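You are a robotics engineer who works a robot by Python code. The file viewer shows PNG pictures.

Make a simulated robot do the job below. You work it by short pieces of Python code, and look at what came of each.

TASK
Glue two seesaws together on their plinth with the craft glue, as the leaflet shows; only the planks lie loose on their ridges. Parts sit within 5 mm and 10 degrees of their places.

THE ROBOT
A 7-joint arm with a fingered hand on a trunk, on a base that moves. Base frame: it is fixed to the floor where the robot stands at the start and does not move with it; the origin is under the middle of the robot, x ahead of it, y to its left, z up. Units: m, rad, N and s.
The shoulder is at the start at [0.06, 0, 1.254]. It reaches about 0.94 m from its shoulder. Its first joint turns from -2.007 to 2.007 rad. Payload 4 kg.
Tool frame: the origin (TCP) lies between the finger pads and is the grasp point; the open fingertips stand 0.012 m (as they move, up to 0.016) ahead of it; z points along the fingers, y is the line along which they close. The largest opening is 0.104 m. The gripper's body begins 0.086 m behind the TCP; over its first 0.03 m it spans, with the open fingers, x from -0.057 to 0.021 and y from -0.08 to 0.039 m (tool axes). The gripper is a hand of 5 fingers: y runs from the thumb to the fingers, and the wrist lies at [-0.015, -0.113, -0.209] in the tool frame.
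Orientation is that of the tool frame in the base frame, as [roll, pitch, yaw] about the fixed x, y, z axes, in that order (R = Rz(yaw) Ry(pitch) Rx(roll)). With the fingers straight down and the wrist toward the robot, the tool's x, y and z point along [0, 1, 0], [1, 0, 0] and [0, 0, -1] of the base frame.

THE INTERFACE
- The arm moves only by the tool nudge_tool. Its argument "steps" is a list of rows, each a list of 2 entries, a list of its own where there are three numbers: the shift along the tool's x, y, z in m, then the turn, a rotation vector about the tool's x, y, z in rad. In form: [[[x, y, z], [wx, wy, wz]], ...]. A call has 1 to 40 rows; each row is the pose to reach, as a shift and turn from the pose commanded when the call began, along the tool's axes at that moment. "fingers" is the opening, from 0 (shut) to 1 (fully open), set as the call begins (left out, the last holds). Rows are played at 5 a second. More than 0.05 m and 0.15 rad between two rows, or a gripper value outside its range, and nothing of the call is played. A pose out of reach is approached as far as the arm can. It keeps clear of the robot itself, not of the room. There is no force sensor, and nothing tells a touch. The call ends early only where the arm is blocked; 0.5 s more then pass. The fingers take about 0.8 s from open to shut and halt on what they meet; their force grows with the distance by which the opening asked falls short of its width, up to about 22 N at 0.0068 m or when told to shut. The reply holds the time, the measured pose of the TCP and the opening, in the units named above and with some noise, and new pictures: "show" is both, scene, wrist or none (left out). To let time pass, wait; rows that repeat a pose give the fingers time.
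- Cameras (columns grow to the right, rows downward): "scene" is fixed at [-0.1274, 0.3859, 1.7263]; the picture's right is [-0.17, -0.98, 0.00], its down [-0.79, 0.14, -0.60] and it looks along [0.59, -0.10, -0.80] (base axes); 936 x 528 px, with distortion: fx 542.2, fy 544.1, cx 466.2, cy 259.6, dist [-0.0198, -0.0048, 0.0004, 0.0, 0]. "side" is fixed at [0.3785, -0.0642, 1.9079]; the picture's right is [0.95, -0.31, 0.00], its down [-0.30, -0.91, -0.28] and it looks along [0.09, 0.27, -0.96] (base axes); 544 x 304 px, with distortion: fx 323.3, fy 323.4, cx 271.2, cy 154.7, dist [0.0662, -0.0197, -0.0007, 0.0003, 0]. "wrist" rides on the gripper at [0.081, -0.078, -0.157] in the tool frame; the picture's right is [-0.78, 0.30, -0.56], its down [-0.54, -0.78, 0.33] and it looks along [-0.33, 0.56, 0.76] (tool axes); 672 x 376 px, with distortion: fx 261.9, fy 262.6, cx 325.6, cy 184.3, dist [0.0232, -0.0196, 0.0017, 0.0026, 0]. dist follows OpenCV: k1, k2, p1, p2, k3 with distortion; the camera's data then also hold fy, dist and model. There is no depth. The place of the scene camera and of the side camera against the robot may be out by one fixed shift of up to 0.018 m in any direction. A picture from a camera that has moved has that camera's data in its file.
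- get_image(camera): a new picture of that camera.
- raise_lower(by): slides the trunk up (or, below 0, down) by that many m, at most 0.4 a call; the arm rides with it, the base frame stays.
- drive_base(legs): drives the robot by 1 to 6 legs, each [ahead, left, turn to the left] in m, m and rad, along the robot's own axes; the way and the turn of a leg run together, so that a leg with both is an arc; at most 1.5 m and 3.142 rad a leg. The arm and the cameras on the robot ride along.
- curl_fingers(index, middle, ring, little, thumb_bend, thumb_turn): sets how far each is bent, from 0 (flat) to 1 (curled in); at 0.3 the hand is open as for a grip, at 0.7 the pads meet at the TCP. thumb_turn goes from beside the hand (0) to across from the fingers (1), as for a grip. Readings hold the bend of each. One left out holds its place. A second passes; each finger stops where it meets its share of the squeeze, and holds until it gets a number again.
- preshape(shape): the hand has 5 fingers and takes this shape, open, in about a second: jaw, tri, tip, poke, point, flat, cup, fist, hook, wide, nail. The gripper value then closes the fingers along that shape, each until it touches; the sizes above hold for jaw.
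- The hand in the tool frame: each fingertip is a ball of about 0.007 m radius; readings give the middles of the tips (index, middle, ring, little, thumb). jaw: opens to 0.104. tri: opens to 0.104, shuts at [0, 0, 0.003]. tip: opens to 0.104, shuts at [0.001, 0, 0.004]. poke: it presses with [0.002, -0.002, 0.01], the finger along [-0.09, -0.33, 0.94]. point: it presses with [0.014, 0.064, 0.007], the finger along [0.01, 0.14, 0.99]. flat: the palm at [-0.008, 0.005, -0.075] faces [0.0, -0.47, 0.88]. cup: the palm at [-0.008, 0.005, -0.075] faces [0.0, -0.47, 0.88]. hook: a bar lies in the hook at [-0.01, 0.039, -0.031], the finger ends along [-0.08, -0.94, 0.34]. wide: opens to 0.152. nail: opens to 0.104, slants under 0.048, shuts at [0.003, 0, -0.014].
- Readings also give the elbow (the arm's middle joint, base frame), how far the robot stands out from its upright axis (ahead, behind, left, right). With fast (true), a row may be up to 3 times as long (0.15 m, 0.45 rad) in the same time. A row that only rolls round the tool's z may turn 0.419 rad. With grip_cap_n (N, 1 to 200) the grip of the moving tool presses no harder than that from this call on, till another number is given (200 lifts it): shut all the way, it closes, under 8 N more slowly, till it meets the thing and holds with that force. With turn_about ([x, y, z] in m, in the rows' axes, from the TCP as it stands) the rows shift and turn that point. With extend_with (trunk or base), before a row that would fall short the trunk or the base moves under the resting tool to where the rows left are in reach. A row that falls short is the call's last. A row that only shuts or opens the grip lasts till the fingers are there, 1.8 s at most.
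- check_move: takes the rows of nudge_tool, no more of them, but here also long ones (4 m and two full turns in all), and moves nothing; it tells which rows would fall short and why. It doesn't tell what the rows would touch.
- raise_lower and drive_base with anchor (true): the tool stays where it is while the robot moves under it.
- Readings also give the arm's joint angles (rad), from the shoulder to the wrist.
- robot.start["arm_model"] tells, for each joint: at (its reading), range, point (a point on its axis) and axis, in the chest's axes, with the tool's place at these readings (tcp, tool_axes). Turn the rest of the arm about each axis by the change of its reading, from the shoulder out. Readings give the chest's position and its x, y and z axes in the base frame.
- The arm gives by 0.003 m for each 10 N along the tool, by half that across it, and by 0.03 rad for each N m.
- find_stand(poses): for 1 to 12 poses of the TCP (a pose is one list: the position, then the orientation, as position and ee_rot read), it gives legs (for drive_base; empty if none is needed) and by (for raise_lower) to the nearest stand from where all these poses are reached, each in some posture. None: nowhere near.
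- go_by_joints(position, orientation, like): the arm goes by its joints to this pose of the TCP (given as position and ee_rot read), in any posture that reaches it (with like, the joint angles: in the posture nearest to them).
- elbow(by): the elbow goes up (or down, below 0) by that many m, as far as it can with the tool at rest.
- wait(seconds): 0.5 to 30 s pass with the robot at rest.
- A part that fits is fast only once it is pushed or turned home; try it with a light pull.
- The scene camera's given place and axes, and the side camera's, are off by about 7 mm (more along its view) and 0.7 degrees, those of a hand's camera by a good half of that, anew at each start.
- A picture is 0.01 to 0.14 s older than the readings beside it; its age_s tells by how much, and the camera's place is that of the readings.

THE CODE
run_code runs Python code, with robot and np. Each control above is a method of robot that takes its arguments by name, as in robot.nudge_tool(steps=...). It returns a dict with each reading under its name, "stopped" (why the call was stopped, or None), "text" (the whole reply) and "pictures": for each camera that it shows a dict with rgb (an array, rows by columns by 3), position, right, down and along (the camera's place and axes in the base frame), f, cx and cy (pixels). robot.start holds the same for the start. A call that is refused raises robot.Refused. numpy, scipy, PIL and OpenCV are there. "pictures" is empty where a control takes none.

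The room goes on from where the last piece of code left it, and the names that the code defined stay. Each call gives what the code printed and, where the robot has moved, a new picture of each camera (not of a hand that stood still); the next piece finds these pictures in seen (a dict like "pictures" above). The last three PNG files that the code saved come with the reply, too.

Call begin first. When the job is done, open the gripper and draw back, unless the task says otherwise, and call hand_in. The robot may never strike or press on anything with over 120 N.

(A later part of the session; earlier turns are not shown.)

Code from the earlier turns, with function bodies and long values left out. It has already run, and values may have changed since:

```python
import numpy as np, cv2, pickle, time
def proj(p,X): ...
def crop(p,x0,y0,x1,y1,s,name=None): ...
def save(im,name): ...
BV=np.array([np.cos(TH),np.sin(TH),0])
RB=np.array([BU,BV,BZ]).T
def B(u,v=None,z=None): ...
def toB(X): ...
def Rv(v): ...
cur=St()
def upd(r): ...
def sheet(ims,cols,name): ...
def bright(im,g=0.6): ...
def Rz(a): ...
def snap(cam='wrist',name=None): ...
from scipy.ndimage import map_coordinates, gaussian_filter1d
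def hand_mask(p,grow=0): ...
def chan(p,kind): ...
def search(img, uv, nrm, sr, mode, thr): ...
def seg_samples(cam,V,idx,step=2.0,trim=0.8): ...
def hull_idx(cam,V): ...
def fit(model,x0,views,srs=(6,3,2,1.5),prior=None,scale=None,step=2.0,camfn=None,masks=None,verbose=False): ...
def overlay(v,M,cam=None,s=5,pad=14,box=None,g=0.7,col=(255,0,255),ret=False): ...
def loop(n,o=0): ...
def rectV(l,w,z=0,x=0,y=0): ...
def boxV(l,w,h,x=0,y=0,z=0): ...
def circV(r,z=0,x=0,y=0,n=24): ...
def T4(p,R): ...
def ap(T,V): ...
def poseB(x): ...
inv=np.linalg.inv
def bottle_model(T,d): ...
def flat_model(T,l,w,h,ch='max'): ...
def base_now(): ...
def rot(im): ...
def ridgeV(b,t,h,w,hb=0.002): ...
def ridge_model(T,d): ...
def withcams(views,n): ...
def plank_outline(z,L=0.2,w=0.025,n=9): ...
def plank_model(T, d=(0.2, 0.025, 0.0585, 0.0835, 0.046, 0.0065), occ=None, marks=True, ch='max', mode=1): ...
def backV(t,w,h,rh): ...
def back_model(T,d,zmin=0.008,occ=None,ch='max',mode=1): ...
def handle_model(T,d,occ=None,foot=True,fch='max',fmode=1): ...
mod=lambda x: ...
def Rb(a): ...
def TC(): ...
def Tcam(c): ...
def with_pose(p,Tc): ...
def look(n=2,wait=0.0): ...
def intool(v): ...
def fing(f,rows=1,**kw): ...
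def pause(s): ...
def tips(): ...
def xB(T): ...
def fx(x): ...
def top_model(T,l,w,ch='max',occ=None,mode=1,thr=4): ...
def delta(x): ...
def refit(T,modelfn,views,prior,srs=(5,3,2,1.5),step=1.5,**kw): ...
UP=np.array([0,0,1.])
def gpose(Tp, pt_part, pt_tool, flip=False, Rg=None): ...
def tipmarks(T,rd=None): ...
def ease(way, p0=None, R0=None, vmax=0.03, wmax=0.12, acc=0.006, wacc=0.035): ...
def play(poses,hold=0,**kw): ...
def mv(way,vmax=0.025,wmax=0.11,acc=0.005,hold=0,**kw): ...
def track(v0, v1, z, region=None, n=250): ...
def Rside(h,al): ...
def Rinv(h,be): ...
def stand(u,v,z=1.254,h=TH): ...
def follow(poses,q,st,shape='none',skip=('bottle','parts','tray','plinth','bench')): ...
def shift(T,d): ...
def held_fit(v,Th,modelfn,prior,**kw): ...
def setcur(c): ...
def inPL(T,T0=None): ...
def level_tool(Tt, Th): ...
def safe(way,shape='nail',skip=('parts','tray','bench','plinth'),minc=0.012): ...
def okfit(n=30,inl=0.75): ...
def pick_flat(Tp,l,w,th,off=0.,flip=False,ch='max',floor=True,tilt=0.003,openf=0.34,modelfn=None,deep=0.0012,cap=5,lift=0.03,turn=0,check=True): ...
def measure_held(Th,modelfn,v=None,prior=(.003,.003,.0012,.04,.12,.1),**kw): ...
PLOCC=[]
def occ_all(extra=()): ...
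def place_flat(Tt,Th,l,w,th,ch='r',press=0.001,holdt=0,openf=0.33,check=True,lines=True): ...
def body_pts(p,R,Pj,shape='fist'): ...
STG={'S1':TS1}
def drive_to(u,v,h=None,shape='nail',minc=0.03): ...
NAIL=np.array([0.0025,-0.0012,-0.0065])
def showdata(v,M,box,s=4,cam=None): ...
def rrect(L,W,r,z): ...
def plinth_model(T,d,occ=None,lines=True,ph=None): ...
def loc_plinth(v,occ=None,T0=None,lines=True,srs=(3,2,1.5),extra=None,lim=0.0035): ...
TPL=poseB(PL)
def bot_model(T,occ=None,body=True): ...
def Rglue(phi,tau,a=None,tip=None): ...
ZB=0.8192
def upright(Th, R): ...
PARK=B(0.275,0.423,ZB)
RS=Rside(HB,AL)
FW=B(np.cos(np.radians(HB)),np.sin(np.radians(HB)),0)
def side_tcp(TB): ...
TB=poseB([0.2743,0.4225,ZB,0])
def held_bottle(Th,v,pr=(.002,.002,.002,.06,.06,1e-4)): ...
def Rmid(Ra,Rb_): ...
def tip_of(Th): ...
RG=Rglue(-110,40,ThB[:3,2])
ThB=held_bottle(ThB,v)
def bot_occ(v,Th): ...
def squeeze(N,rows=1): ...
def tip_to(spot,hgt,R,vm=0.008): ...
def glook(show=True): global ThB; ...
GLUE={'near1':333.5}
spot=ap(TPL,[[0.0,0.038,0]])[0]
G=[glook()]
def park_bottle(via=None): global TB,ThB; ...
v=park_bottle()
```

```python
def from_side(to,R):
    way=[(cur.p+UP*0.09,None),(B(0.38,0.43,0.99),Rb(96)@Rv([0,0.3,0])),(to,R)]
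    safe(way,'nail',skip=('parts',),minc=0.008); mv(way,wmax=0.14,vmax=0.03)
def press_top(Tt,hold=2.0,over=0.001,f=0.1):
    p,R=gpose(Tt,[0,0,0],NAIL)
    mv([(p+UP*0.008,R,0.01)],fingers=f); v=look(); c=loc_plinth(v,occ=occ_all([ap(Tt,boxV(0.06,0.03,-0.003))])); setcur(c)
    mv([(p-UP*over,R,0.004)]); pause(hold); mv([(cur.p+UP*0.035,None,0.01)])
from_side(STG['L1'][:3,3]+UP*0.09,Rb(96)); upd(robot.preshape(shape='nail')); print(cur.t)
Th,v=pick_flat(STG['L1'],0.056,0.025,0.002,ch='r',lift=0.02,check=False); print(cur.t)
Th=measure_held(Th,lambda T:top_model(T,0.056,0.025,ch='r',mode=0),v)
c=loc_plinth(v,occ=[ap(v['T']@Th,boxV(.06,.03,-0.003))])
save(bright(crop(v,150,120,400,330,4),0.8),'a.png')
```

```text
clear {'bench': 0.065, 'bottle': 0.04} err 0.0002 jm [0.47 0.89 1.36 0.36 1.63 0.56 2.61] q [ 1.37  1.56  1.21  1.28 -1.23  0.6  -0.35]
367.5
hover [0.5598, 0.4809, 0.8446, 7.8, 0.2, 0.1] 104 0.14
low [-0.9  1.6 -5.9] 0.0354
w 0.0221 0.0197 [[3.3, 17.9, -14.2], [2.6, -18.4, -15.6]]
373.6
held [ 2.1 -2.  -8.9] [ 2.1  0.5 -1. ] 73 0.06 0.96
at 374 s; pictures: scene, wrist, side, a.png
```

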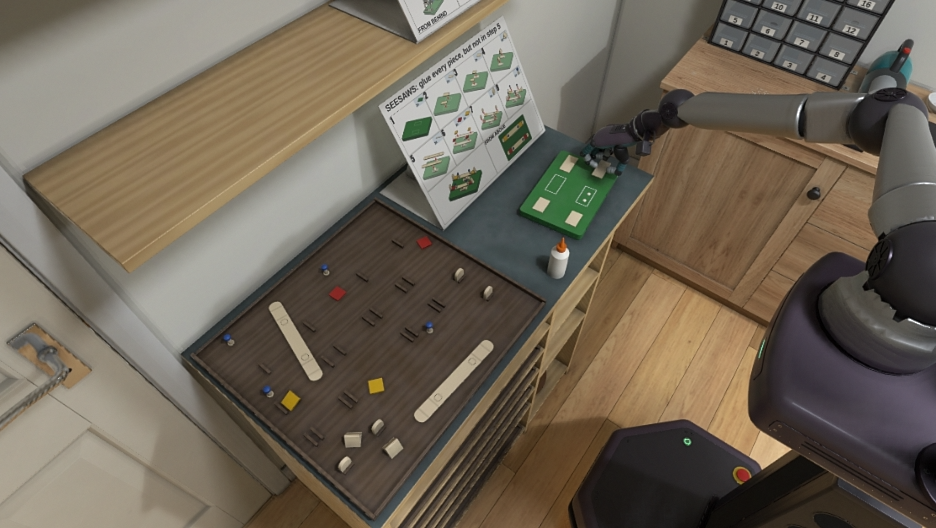

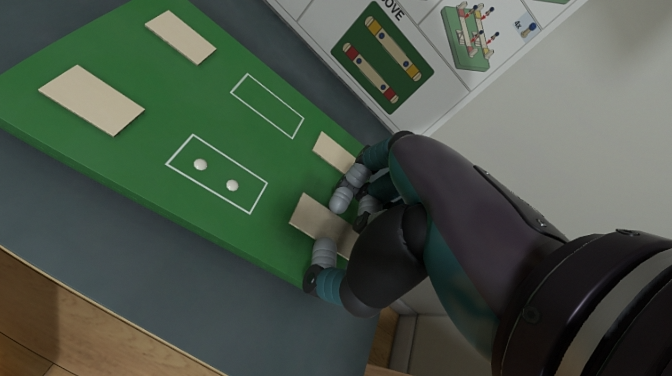

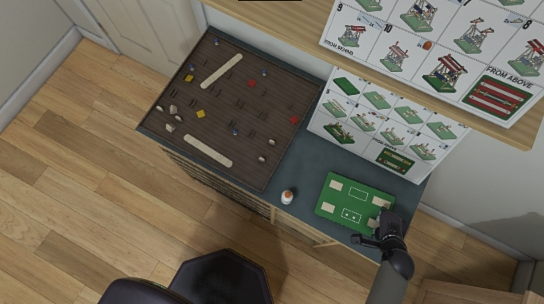

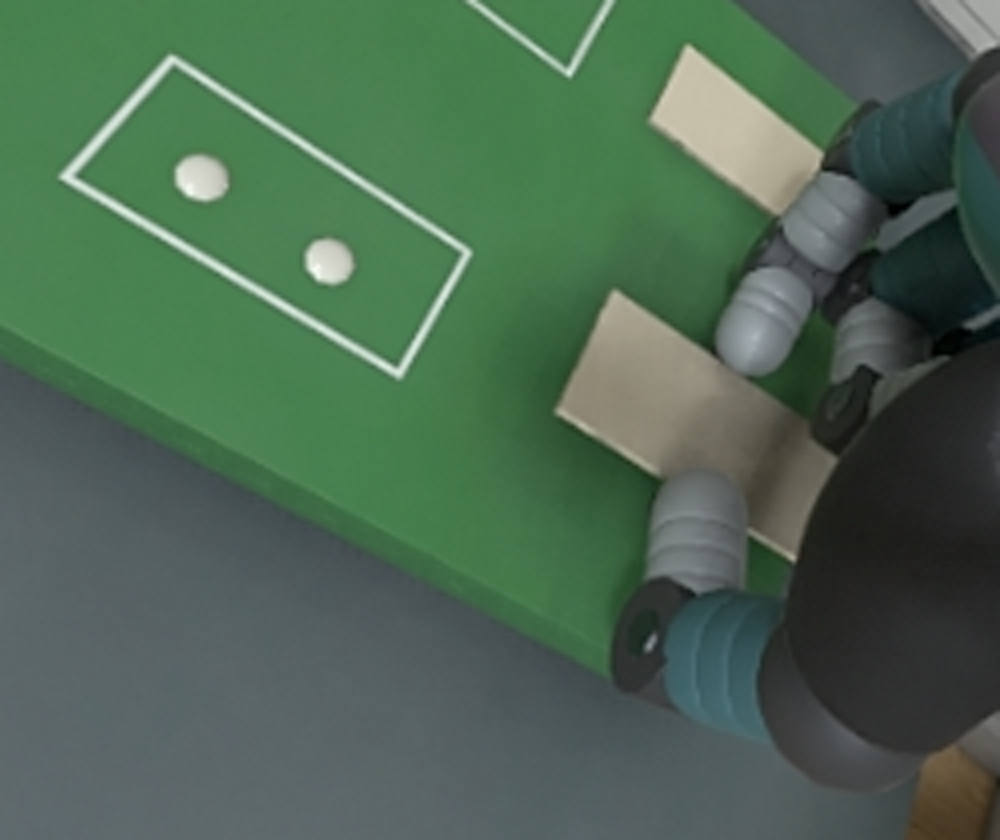

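```python
def place_flat(Tt,Th,l,w,th,ch='r',press=0.001,holdt=0,openf=0.33,check=True,lines=True,via=0.06,up=0.03):
    p,R=level_tool(Tt,Th); way=([(p+UP*via,R)] if via else [])+[(p+UP*0.018,R,0.012 if via else 0.025)]
    if check: safe(way)
    mv(way); v=look(); mf=lambda T:top_model(T,l,w,ch=ch,mode=0)
    Th=measure_held(Th,mf,v,srs=(3,2,1.5)); okfit(20,0.6)
    def loc(v):
        c=loc_plinth(v,occ=occ_all([ap(v['T']@Th,boxV(l+.004,w+.004,-th-0.001))]),lines=lines); okfit(50); setcur(c); return c
    c=loc(v); p,R=level_tool(Tt,Th)
    for hgt in(0.008,0.005):
        mv([(p+UP*hgt,R,0.008)]); c=loc(look())
    print('above',inPL(c['T']@Th))
    mv([(p-UP*press,R,0.003)],hold=1); v=look(); c=loc(v); print('down',inPL(c['T']@Th),'t',cur.t)
    if holdt: pause(holdt)
    fing(openf); mv([(cur.p+UP*up,None,0.008)]); v=look()
    c=loc_plinth(v,occ=occ_all([ap(Tt,boxV(l+.006,w+.006,-th-0.001))]),lines=lines)
    T=refit(Tt,lambda T:top_model(T,l,w,ch=ch),[c],[.005,.005,.0003,.002,.002,.1],srs=(3,2,1.5)); print('placed',inPL(T),fit.n,round(fit.inl,2),'t',cur.t)
    return T,c
DONE={}
Tt=shift(TPL,[0,-0.038,0.002])
DONE['L1'],c=place_flat(Tt,Th,0.056,0.025,0.002,holdt=2,check=False,via=0,up=0.015)
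press_top(Tt); v=look(); print(cur.t)
c=loc_plinth(v,occ=[ap(Tt,boxV(.064,.033,-0.003))]); DONE['L1']=refit(Tt,lambda T:top_model(T,.056,.025,ch='r'),[c],[.005,.005,.0003,.002,.002,.1],srs=(3,2,1.5)); print(inPL(DONE['L1']))
save(bright(crop(v,200,120,400,330,5),0.8),'a.png')
```

```text
held [ 2.1 -1.9 -8.9] [ 2.1  0.2 -0.8] 73 0.07 0.93
above [-1.2, -38.0, 6.1, 0.1, 2.2, 0.2]
down [1.0, -37.5, 2.9, -0.2, 2.2, 0.3] t 378.2
placed [1.7, -37.4, 2.2, 0.6, 0.1, 0.0] 82 0.99 t 382.6
388.0
[1.5, -37.6, 2.3, 0.4, 0.0, 0.0]
at 388 s; pictures: scene, wrist, side, a.png
```

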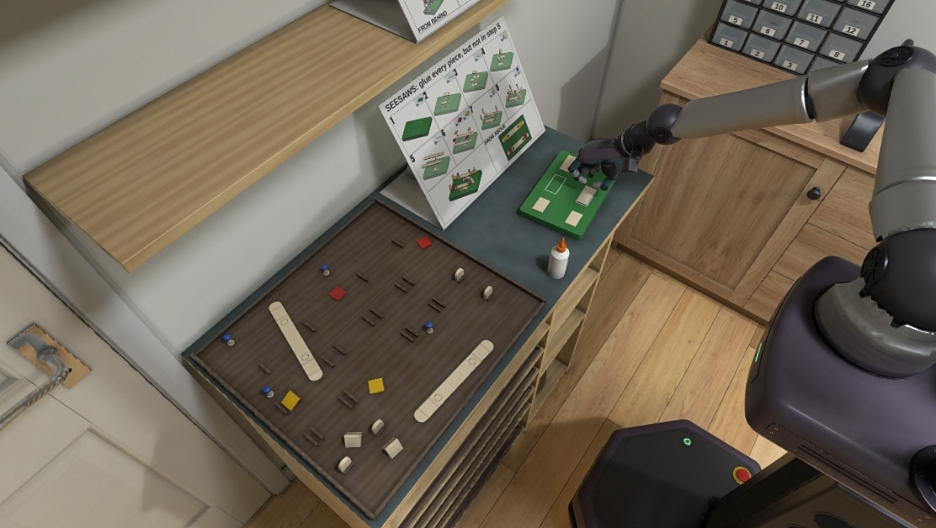

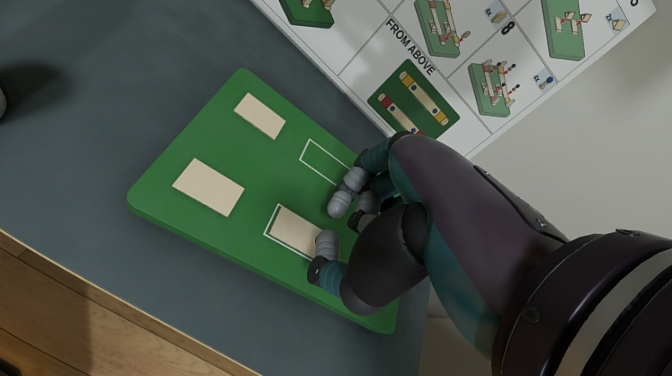

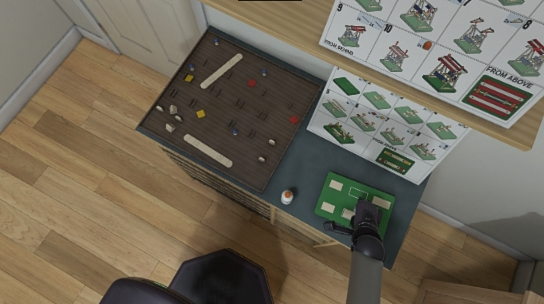

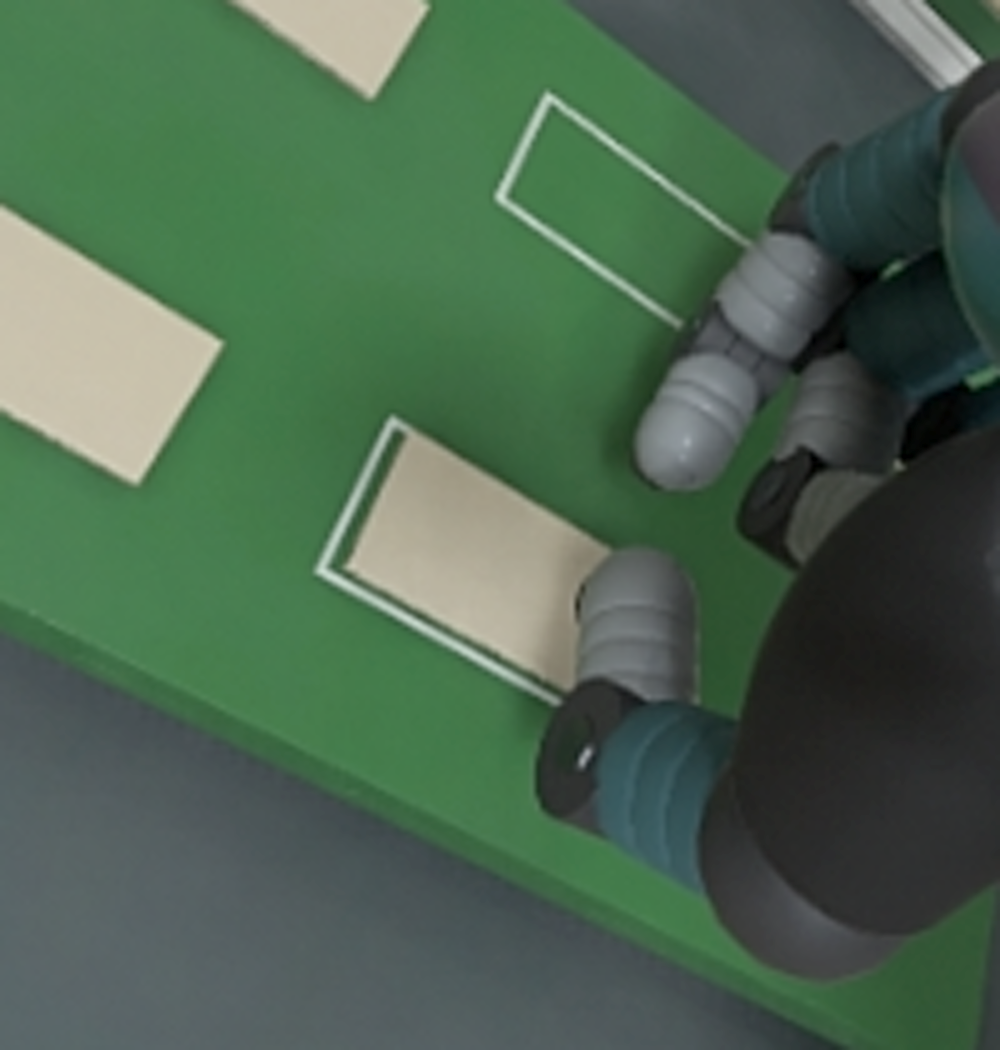

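```python
PLOCC[:]=[ap(DONE['L1'],boxV(.062,.031,-0.003))]
def to_side():
    pp=side_tcp(TB)
    way=[(cur.p+UP*max(0.0,0.95-cur.p[2])+UP*0.001,None),(B(0.36,0.41,1.0),Rb(96)@Rv([0,0.3,0])),(pp-FW*0.055+UP*0.10,RS),(pp-FW*0.055+UP*0.01,RS)]
    safe(way,'nail',skip=('parts',),minc=0.008); mv(way,wmax=0.14,vmax=0.03)
def get_bottle():
    global TB,ThB
    upd(robot.preshape(shape='tri')); fing(0.58); to_side(); v=look()
    T=refit(poseB([*toB(TB[:3,3])[:2],ZB+0.0006,0]),bot_model,[v],[.003,.003,.001,.001,.001,1e-4],srs=(5,3,2),step=1.2); okfit(60,0.7); print('bottle at',fx(xB(T))[:3])
    TB=poseB([*toB(T[:3,3]-FW*0.001)[:2],ZB,0]); pp=side_tcp(TB)-RS[:,1]*0.001*-1
    mv([(pp-FW*0.035,RS,0.015),(pp,RS,0.008)]); fing(0,grip_cap_n=6); Tg=T4(cur.p,cur.R); assert 0.022<cur.w<0.038,cur.w
    mv([(cur.p+UP*0.04,None,0.01)]); v=look(); ThB=held_bottle(inv(Tg)@TB,v); okfit(60,0.6)
def flip_to(spot,phi=-110,tau=38,hgt=0.035):
    global RG
    RG=Rglue(phi,tau,ThB[:3,2]); pg=spot-RG@tip_of(ThB)
    way=[(cur.p+UP*0.05,None),(B(0.40,0.47,0.98),Rmid(RS,RG)),(pg+UP*(hgt+0.035),RG),(pg+UP*hgt,RG,0.012)]
    safe(way,'nail',skip=('parts','bottle'),minc=0.015); mv(way,wmax=0.14,vmax=0.03); return glook(False)
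def blob_score(c,c0,spot,nrm=UP):
    # brightness change at the spot between two views (whiteness: the blue channel)
    def val(v):
        a=np.linspace(0,2*np.pi,8,endpoint=False); e1=np.cross(nrm,BV); e1/=np.linalg.norm(e1); e2=np.cross(nrm,e1)
        f=lambda r,h:map_coordinates(chan(v,'b'),proj(v,spot+nrm*h+r*(np.cos(a)[:,None]*e1+np.sin(a)[:,None]*e2)).T[::-1],order=1)
        return f(0.0015,0.0008).mean()
    return val(c)/val(c0)
def dab(spot,nrm=UP,lo=0.0021,up=0.012):
    def goto(h,vm): mv([(spot+nrm*h-RG@tip_of(ThB),RG,vm)])
    def tipd(c): d=ap(c['T'],[tip_of(ThB)])[0]-spot; return d@nrm,np.round(toB(d-nrm*(d@nrm))[:2]*1000,1)
    goto(0.012,0.015); c0=glook(False); goto(0.006,0.006); c=glook(False)
    for k in range(4):
        goto(lo,0.004); pause(0.5); c=glook(False); h,e=tipd(c)
        if h<0.0027: break
    t=cur.t; goto(up,0.006); c1=glook(False); print('dab h %.1f'%(h*1000),'off',e,'t',t,'change %.2f'%blob_score(c1,c0,spot,nrm))
    return c1,t
_hb=held_bottle
def held_bottle(Th,v,pr=(.002,.002,.002,.06,.06,1e-4),q=True):
    Th=refit(Th,bot_model,[intool(v)],list(pr),srs=(4,3,2),step=1.2); return Th
get_bottle(); spot=ap(TPL,[[0,0.038,0]])[0]; flip_to(spot); c,tw=dab(spot); _hb(ThB,c)
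v=park_bottle()
save(bright(crop(c,150,110,315,230,5),0.8),'a.png')
```

```text
clear {'bench': 0.043, 'plinth': 0.062, 'bottle': 0.041} err 0.0002 jm [0.45 0.8  1.39 0.36 1.51 0.55 2.49] q [ 1.31  1.91  0.5   2.04 -0.75 -1.45  0.43]
bottle at [0.2753, 0.4261, 0.8202]
clear {'bench': 0.067, 'plinth': 0.05} err 0.0002 jm [0.72 0.86 1.82 0.5  2.29 0.58 1.41] q [ 0.37  1.27 -0.06  1.52 -0.18 -0.83 -1.59]
dab h 2.0 off [ 0.4 -0.3] t 415.9 change 2.01
bottle tip [ 62.9  -5.3 -20.5] mid [ 1.7 -3.1  1.8] ang [20.  -1.9] 112 0.8
parked [0.2765, 0.424, 0.8205, -0.0, -0.9, -0.1] 193 0.92 t 430.4
at 430 s; pictures: scene, wrist, side, a.png
```

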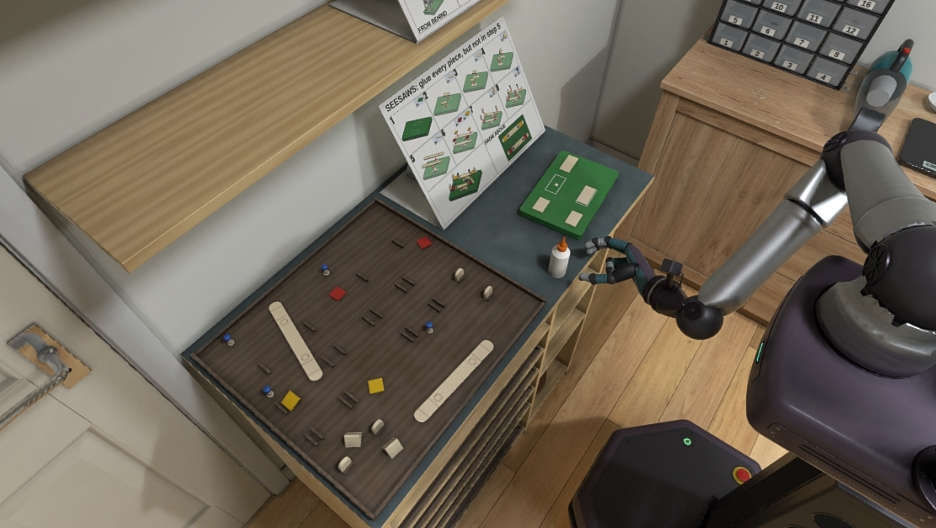

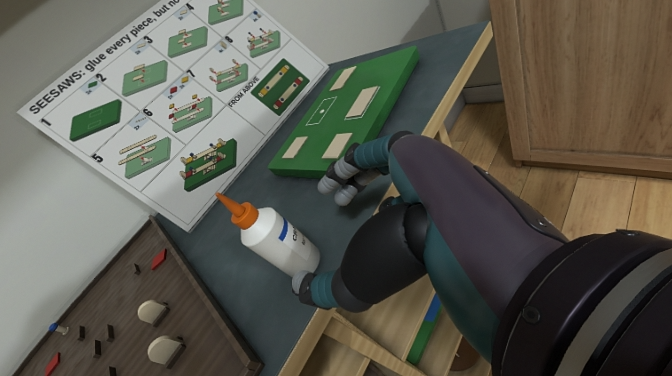

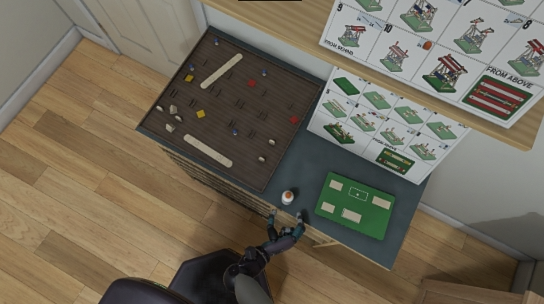

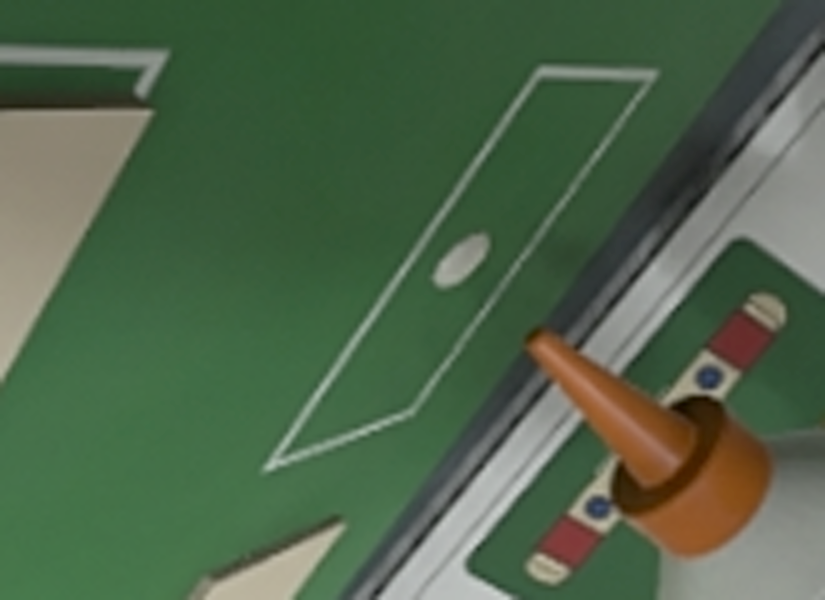

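```python
from_side(ap(TPL,[[0.06,0.04,0.04]])[0],Rb(96)); upd(robot.preshape(shape='nail')); fing(0.34)
Wt=[]
for k in range(12):
    v=look(3); u=proj(v,spot).astype(int); im=crop(v,u[0]-14,u[1]-14,u[0]+14,u[1]+14,9); cv2.putText(im,'%.0f'%(cur.t-tw),(4,20),0,0.7,(255,255,0),2); Wt.append(im)
    print(round(cur.t-tw),v['rgb'][u[1]-1:u[1]+2,u[0]-1:u[0]+2].mean((0,1)).round(),v['rgb'][u[1]-13:u[1]-10,u[0]-13:u[0]-10].mean((0,1)).round())
    pause(15)
sheet(Wt,6,'a.png')
```

```text
clear {'bench': 0.063, 'plinth': 0.046, 'bottle': 0.042} err 0.0002 jm [0.45 0.88 1.32 0.36 1.54 0.57 2.53] q [ 1.14  1.69  1.24  1.01 -1.27  0.6  -0.36]
25 [179. 182. 169.] [ 52. 107.  59.]
40 [176. 179. 166.] [ 51. 106.  58.]
55 [176. 179. 166.] [ 51. 106.  58.]
70 [178. 181. 167.] [ 51. 106.  59.]
85 [181. 184. 170.] [ 52. 109.  60.]
100 [175. 179. 165.] [ 51. 105.  58.]
115 [177. 180. 166.] [ 51. 106.  58.]
130 [180. 183. 170.] [ 52. 108.  59.]
145 [177. 180. 167.] [ 51. 106.  58.]
160 [180. 183. 169.] [ 52. 108.  60.]
175 [181. 185. 171.] [ 53. 109.  60.]
190 [181. 184. 170.] [ 53. 109.  60.]
at 621 s; pictures: scene, wrist, side, a.png
```

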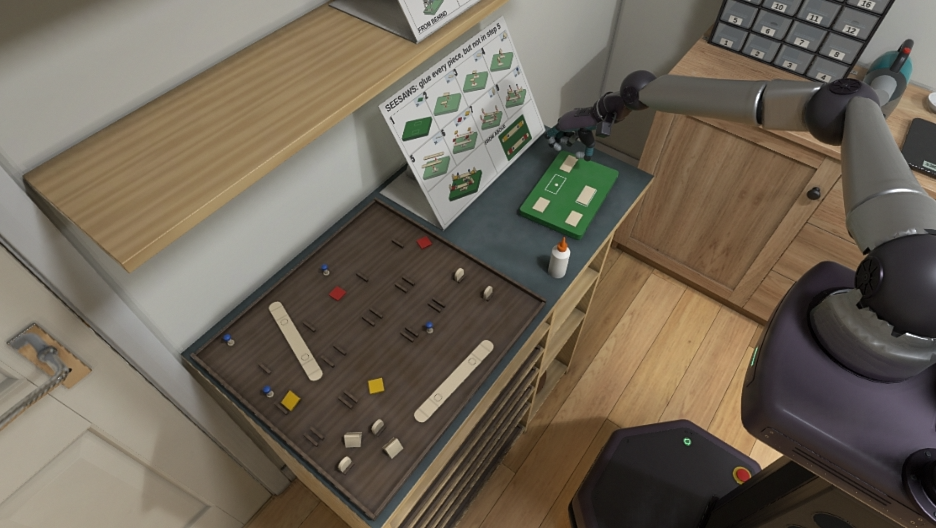

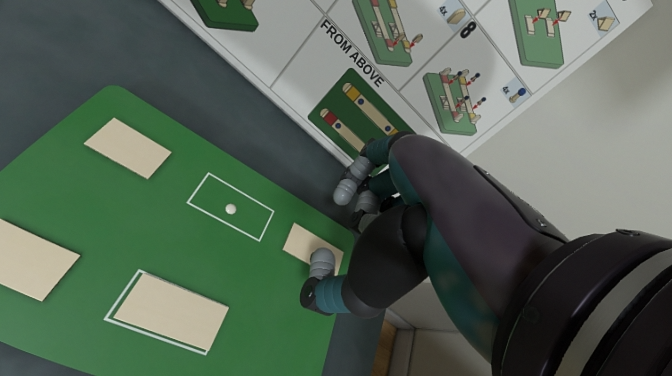

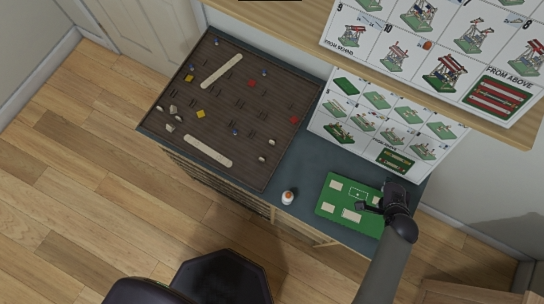

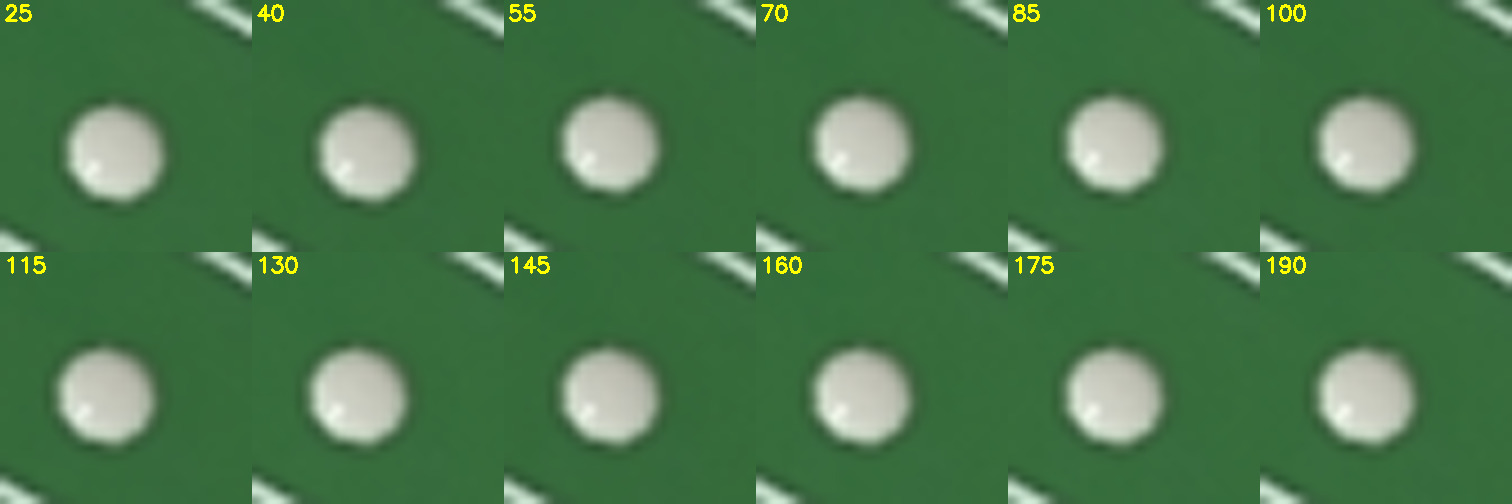

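```python
def pull_test(Tp,l,w,th,cap=1,ch='r',off=0.):
    p,R=gpose(Tp,[off,0,-th],NAIL)
    mv([(p+UP*0.03,R),(p+UP*0.007,R,0.01)],fingers=0.34); v=look(); c=loc_plinth(v,occ=occ_all()); setcur(c)
    mv([(p-UP*0.0005,R,0.004)],hold=1); fing(0,grip_cap_n=cap); w0=cur.w; va=look()
    mv([(cur.p+UP*0.005,None,0.002)],hold=2); vb=look(); w1=cur.w
    out=[]
    for v in(va,vb):
        c=loc_plinth(v,occ=occ_all()); T=refit(Tp,lambda T:top_model(T,l,w,ch=ch),[c],[.0002,.0002,.005,.002,.002,.01],srs=(5,3,2)); out.append(inPL(T)); out.append(np.round(loc_plinth.d*1000,1))
    print('w',w0,w1,*out)
    fing(0.34); mv([(cur.p+UP*0.03,None,0.01)])
    return va,vb
va,vb=pull_test(DONE['L1'],0.056,0.025,0.002)
sheet([bright(crop(x,250,150,390,310,5),0.8) for x in(va,vb)],2,'a.png')
```

```text
w 0.0229 0.0048 [1.6, -37.8, 2.8, 0.6, 0.1, 0.0] [0.7 0.7 0.3] [1.5, -37.7, 2.5, 0.6, 0.1, 0.0] [-0.1  0.1 -0.5]
at 629 s; pictures: scene, wrist, side, a.png
```

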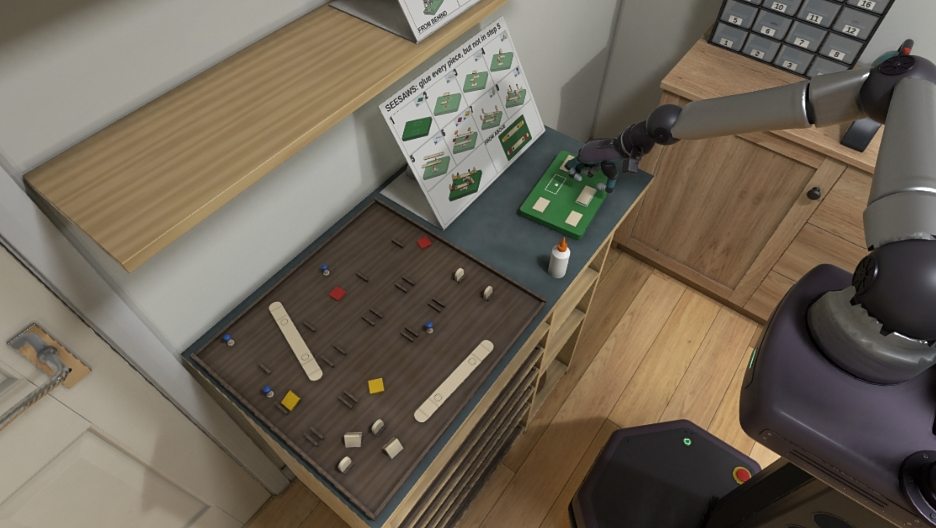

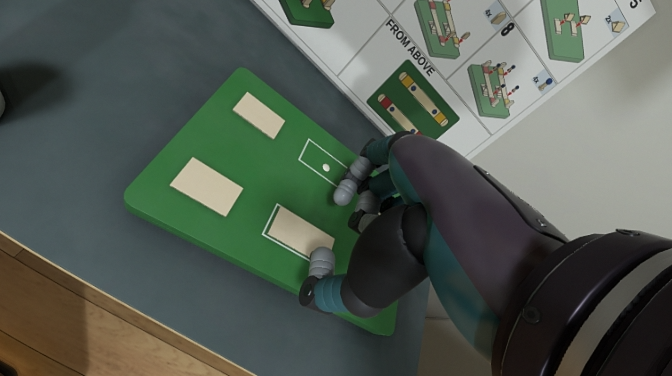

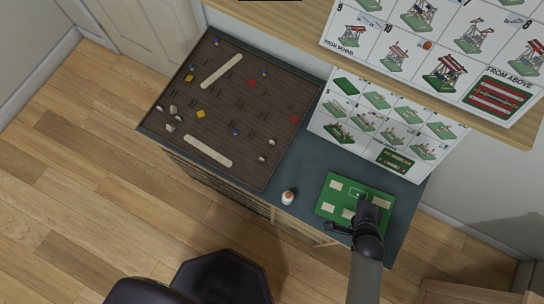

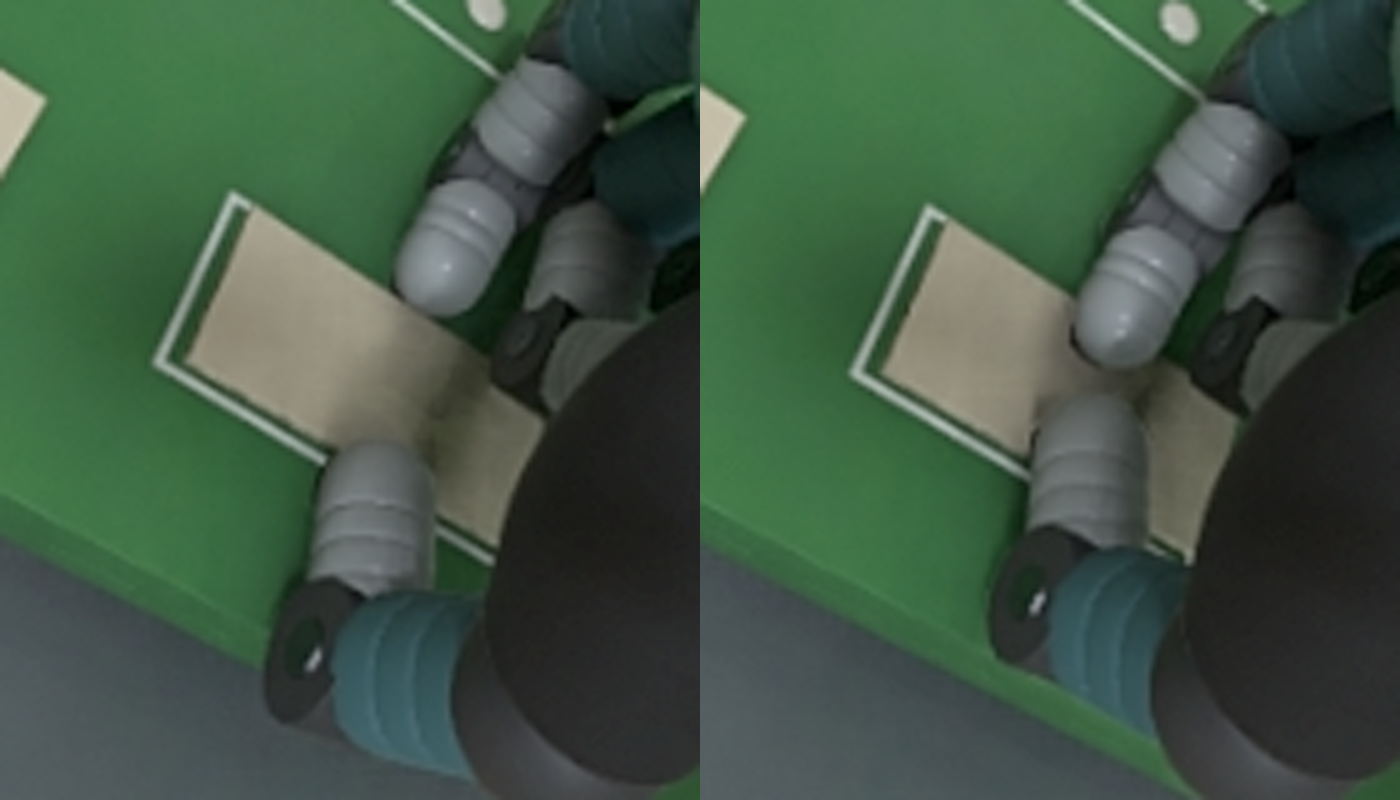

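```python
Tp=STG['L2']; p,R=gpose(Tp,[0,0,-0.002],NAIL)
mv([(p+UP*0.03,R),(p+UP*0.007,R,0.01)],fingers=0.34); v=look(); c=loc_plinth(v,occ=occ_all()); setcur(c)
mv([(p-UP*0.0005,R,0.004)],hold=1); fing(0,grip_cap_n=1); w0=cur.w
mv([(cur.p+UP*0.005,None,0.002)],hold=2); vb=look(); c=loc_plinth(vb,occ=occ_all())
T=refit(Tp,lambda T:top_model(T,.056,.025,ch='r'),[c],[.0002,.0002,.005,.002,.002,.01],srs=(5,3,2)); print(w0,cur.w,inPL(T))
mv([(cur.p-UP*0.0045,None,0.002)]); fing(0.34); mv([(cur.p+UP*0.03,None,0.01)])
Wt=[]
for k in range(12):
    v=look(2); u=proj(v,spot).astype(int); im=crop(v,u[0]-14,u[1]-14,u[0]+14,u[1]+14,9); cv2.putText(im,'%.0f'%(cur.t-tw),(4,20),0,0.7,(255,255,0),2); Wt.append(im)
    pause(30)
sheet(Wt,6,'a.png'); c=loc_plinth(v,occ=occ_all()); STG['L2']=refit(Tp,lambda T:top_model(T,.056,.025,ch='r'),[c],[.003,.003,.0003,.002,.002,.1]); print(inPL(STG['L2']))
```

```text
0.0223 0.0193 [77.1, 38.3, 4.2, 0.4, 0.1, 0.0]
[77.0, 37.2, 2.5, 0.3, 0.1, 0.0]
at 999 s; pictures: scene, wrist, side, a.png
```

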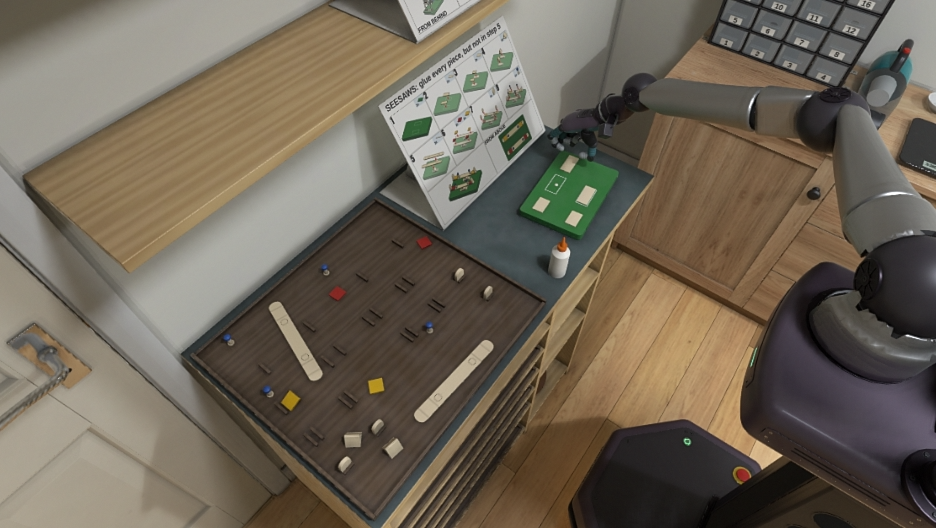

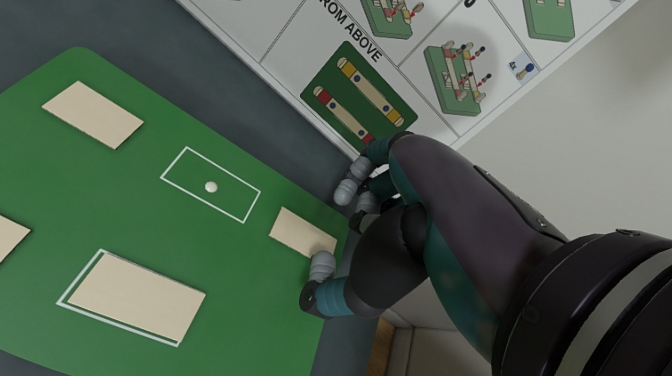

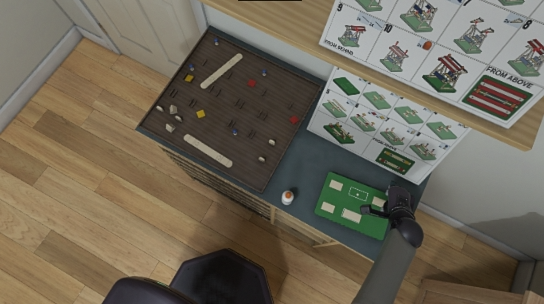

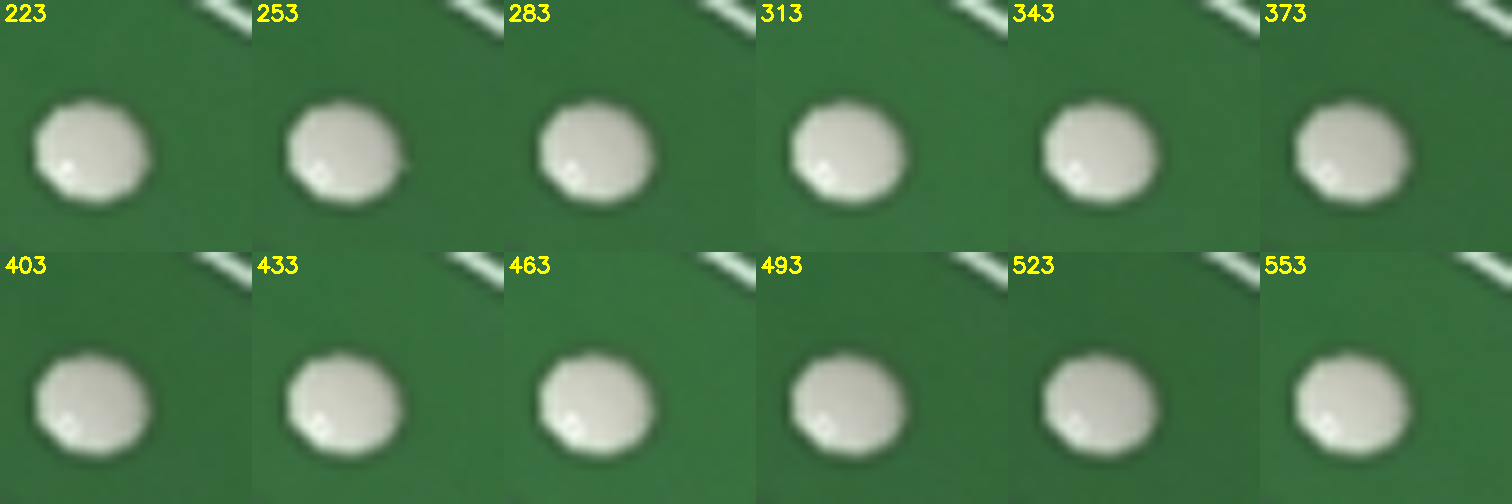

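```python
get_bottle(); s1,s2=ap(TPL,[[-0.015,0.038,0],[0.015,0.038,0]]); flip_to(s1); c1,t1=dab(s1); c2,t2=dab(s2)
v=park_bottle()
from_side(STG['L2'][:3,3]+UP*0.09,Rb(96)); upd(robot.preshape(shape='nail'))
Th,v=pick_flat(STG['L2'],0.056,0.025,0.002,ch='r',lift=0.02,check=False); print(cur.t)
Th=measure_held(Th,lambda T:top_model(T,0.056,0.025,ch='r',mode=0),v)
save(bright(crop(v,130,100,400,330,4),0.8),'a.png')
```

```text
clear {'bench': 0.044, 'plinth': 0.058, 'bottle': 0.042} err 0.0001 jm [0.44 0.84 1.32 0.33 1.64 0.53 2.46] q [ 1.29  1.86  0.5   2.08 -0.72 -1.47  0.44]
bottle at [0.2766, 0.4249, 0.819]
clear {'bench': 0.067, 'plinth': 0.052} err 0.0002 jm [0.73 0.91 1.8  0.46 2.34 0.57 1.41] q [ 0.34  1.21 -0.06  1.57 -0.15 -0.81 -1.6 ]
dab h 1.8 off [ 0.1 -0.1] t 1027.1 change 3.02
dab h 2.2 off [ 0.2 -0.1] t 1033.0 change 1.39
parked [0.2749, 0.424, 0.82, -0.0, -0.8, -0.1] 195 0.92 t 1046.9
clear {'bench': 0.063, 'bottle': 0.042} err 0.0002 jm [0.44 0.92 1.28 0.32 1.57 0.54 2.51] q [ 1.17  1.59  1.29  1.05 -1.22  0.7  -0.36]
hover [0.5515, 0.5541, 0.8442, 6.6, 0.2, 0.1] 99 0.11
low [ 0.1  0.3 -6. ] 0.0351
w 0.0216 0.0191 [[3.4, 15.0, -13.9], [4.0, -19.1, -13.8]]
1061.7
held [ 3.4 -2.7 -8.9] [ 2.2  1.  -0.5] 70 0.04 1.0
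at 1062 s; pictures: scene, wrist, side, a.png
```

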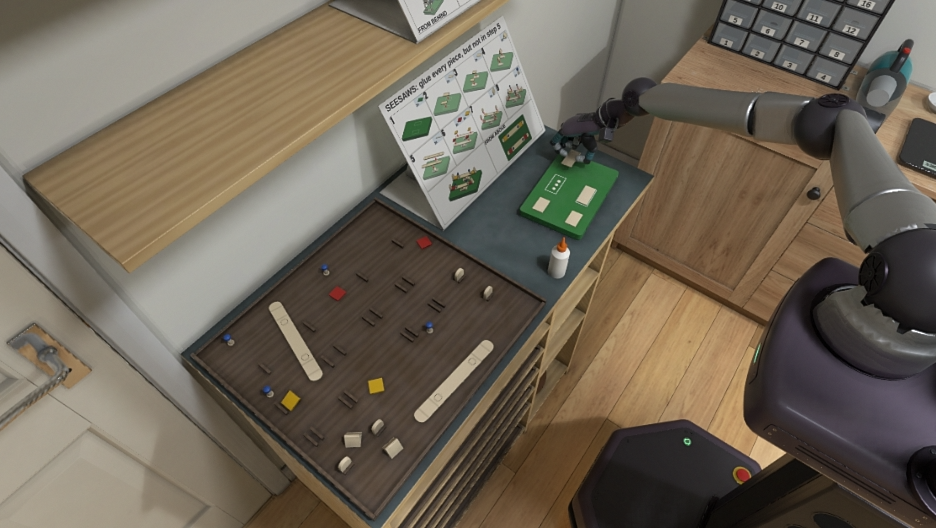

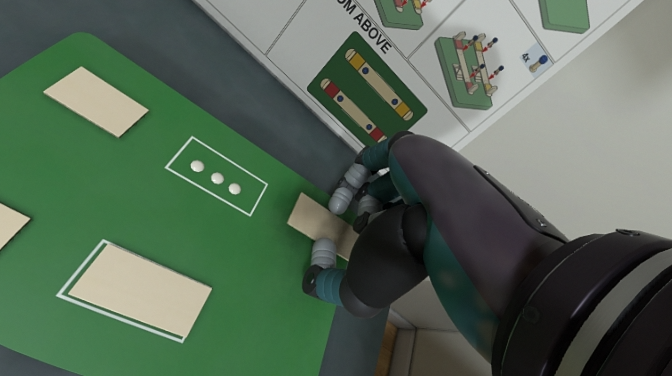

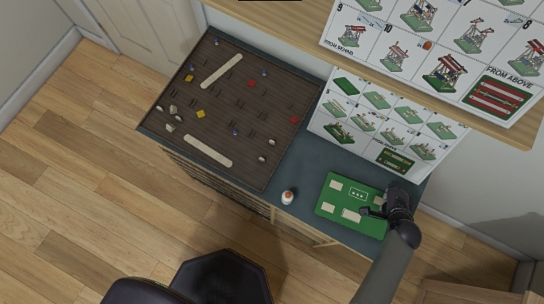

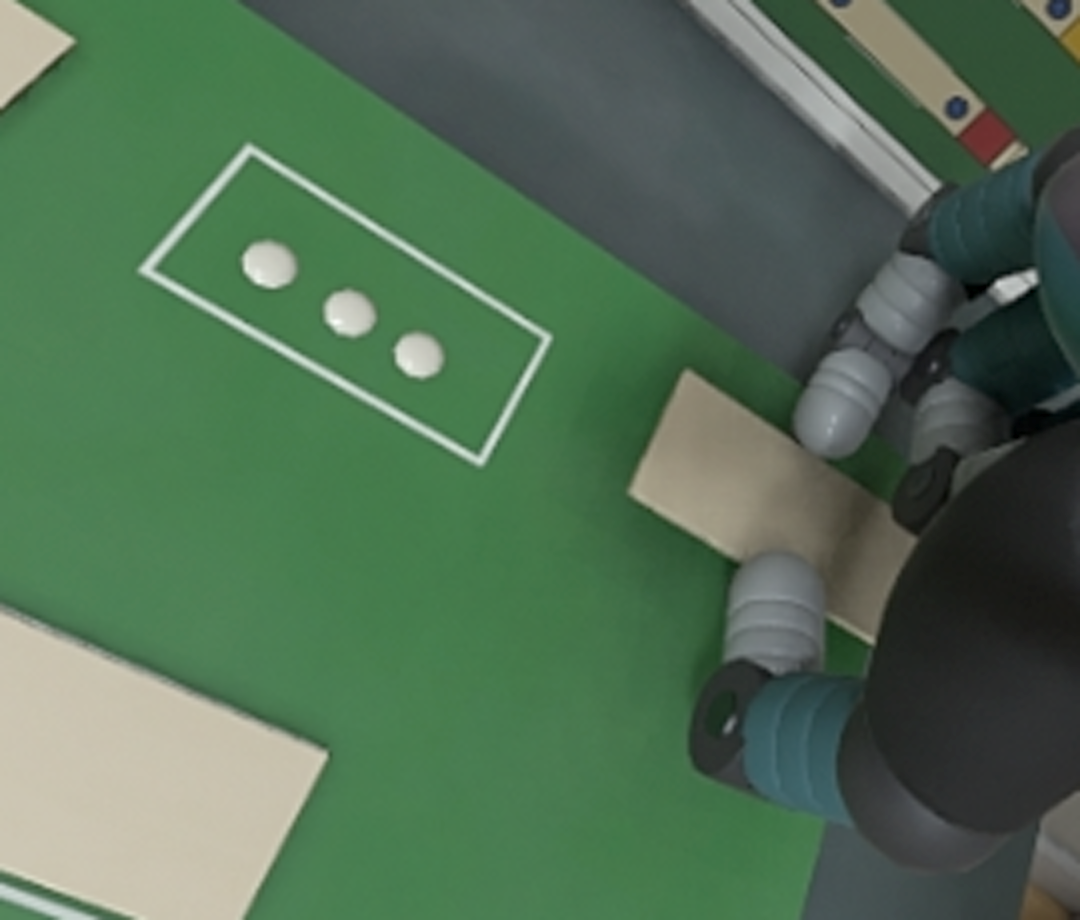

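```python
def servo(p,R,loc,hgts,up=UP,tol=0.0005,maxit=3):
    for h in hgts:
        mv([(p+up*h,R,0.008)]); c=loc(look())
    for k in range(maxit):
        e=cur.p-p; e=e-up*(e@up)
        if np.linalg.norm(e)<tol: break
        hh=(cur.p-p)@up
        mv([(p+up*(hh-0.0003)+0.35*e,R,0.004)]); c=loc(look())
    return c
def place_flat(Tt,Th,l,w,th,ch='r',press=0.001,holdt=0,openf=0.33,check=True,lines=True,via=0.06,up=0.03,meas=True):
    p,R=level_tool(Tt,Th); way=([(p+UP*via,R)] if via else [])+[(p+UP*0.018,R,0.012 if via else 0.025)]
    if check: safe(way)
    mv(way); v=look(); mf=lambda T:top_model(T,l,w,ch=ch,mode=0)
    if meas: Th=measure_held(Th,mf,v,srs=(3,2,1.5)); okfit(20,0.6)
    def loc(v):
        c=loc_plinth(v,occ=occ_all([ap(v['T']@Th,boxV(l+.004,w+.004,-th-0.001))]),lines=lines); okfit(50); setcur(c); return c
    c=loc(v); p,R=level_tool(Tt,Th)
    c=servo(p,R,loc,(0.008,0.0055)); print('above',inPL(c['T']@Th))
    mv([(cur.p-UP*(cur.p[2]-p[2]+press),None,0.003)],hold=1); v=look(); c=loc(v); print('down',inPL(c['T']@Th),'t',cur.t)
    if holdt: pause(holdt)
    fing(openf); mv([(cur.p+UP*up,None,0.008)]); v=look()
    c=loc_plinth(v,occ=occ_all([ap(Tt,boxV(l+.006,w+.006,-th-0.001))]),lines=lines)
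    T=refit(Tt,lambda T:top_model(T,l,w,ch=ch),[c],[.005,.005,.0003,.002,.002,.1],srs=(3,2,1.5)); print('placed',inPL(T),fit.n,round(fit.inl,2),'t',cur.t)
    return T,c
Tt=shift(TPL,[0,0.038,0.002])
DONE['L2'],c=place_flat(Tt,Th,0.056,0.025,0.002,holdt=2,check=False,via=0,up=0.015)
press_top(Tt); mv([(ap(TPL,[[0.07,0.0,0.05]])[0],None)]); v=look(); print(cur.t)
PLOCC[:]=[ap(DONE[k],boxV(.062,.031,-0.003)) for k in DONE]
c=loc_plinth(v,occ=occ_all())
for k in('L1','L2'): DONE[k]=refit(DONE[k],lambda T:top_model(T,.056,.025,ch='r'),[c],[.005,.005,.0003,.002,.002,.1],srs=(2,1.5)); print(inPL(DONE[k]))
save(bright(crop(v,80,100,400,376,4),0.8),'a.png')
```

```text
held [ 3.3 -2.6 -8.9] [ 1.7  0.1 -1. ] 70 0.06 1.0
above [-0.5, 37.9, 7.1, 0.0, 1.8, 0.0]
down [-0.1, 38.1, 3.1, -0.0, 1.8, -0.0] t 1067.6
placed [0.8, 39.3, 2.3, 0.4, 0.1, 0.0] 84 0.99 t 1072.1
1079.4
[1.9, -37.4, 2.4, 0.5, 0.1, 0.0]
[1.1, 38.9, 2.7, 0.3, 0.2, -0.0]
at 1079 s; pictures: scene, wrist, side, a.png
```

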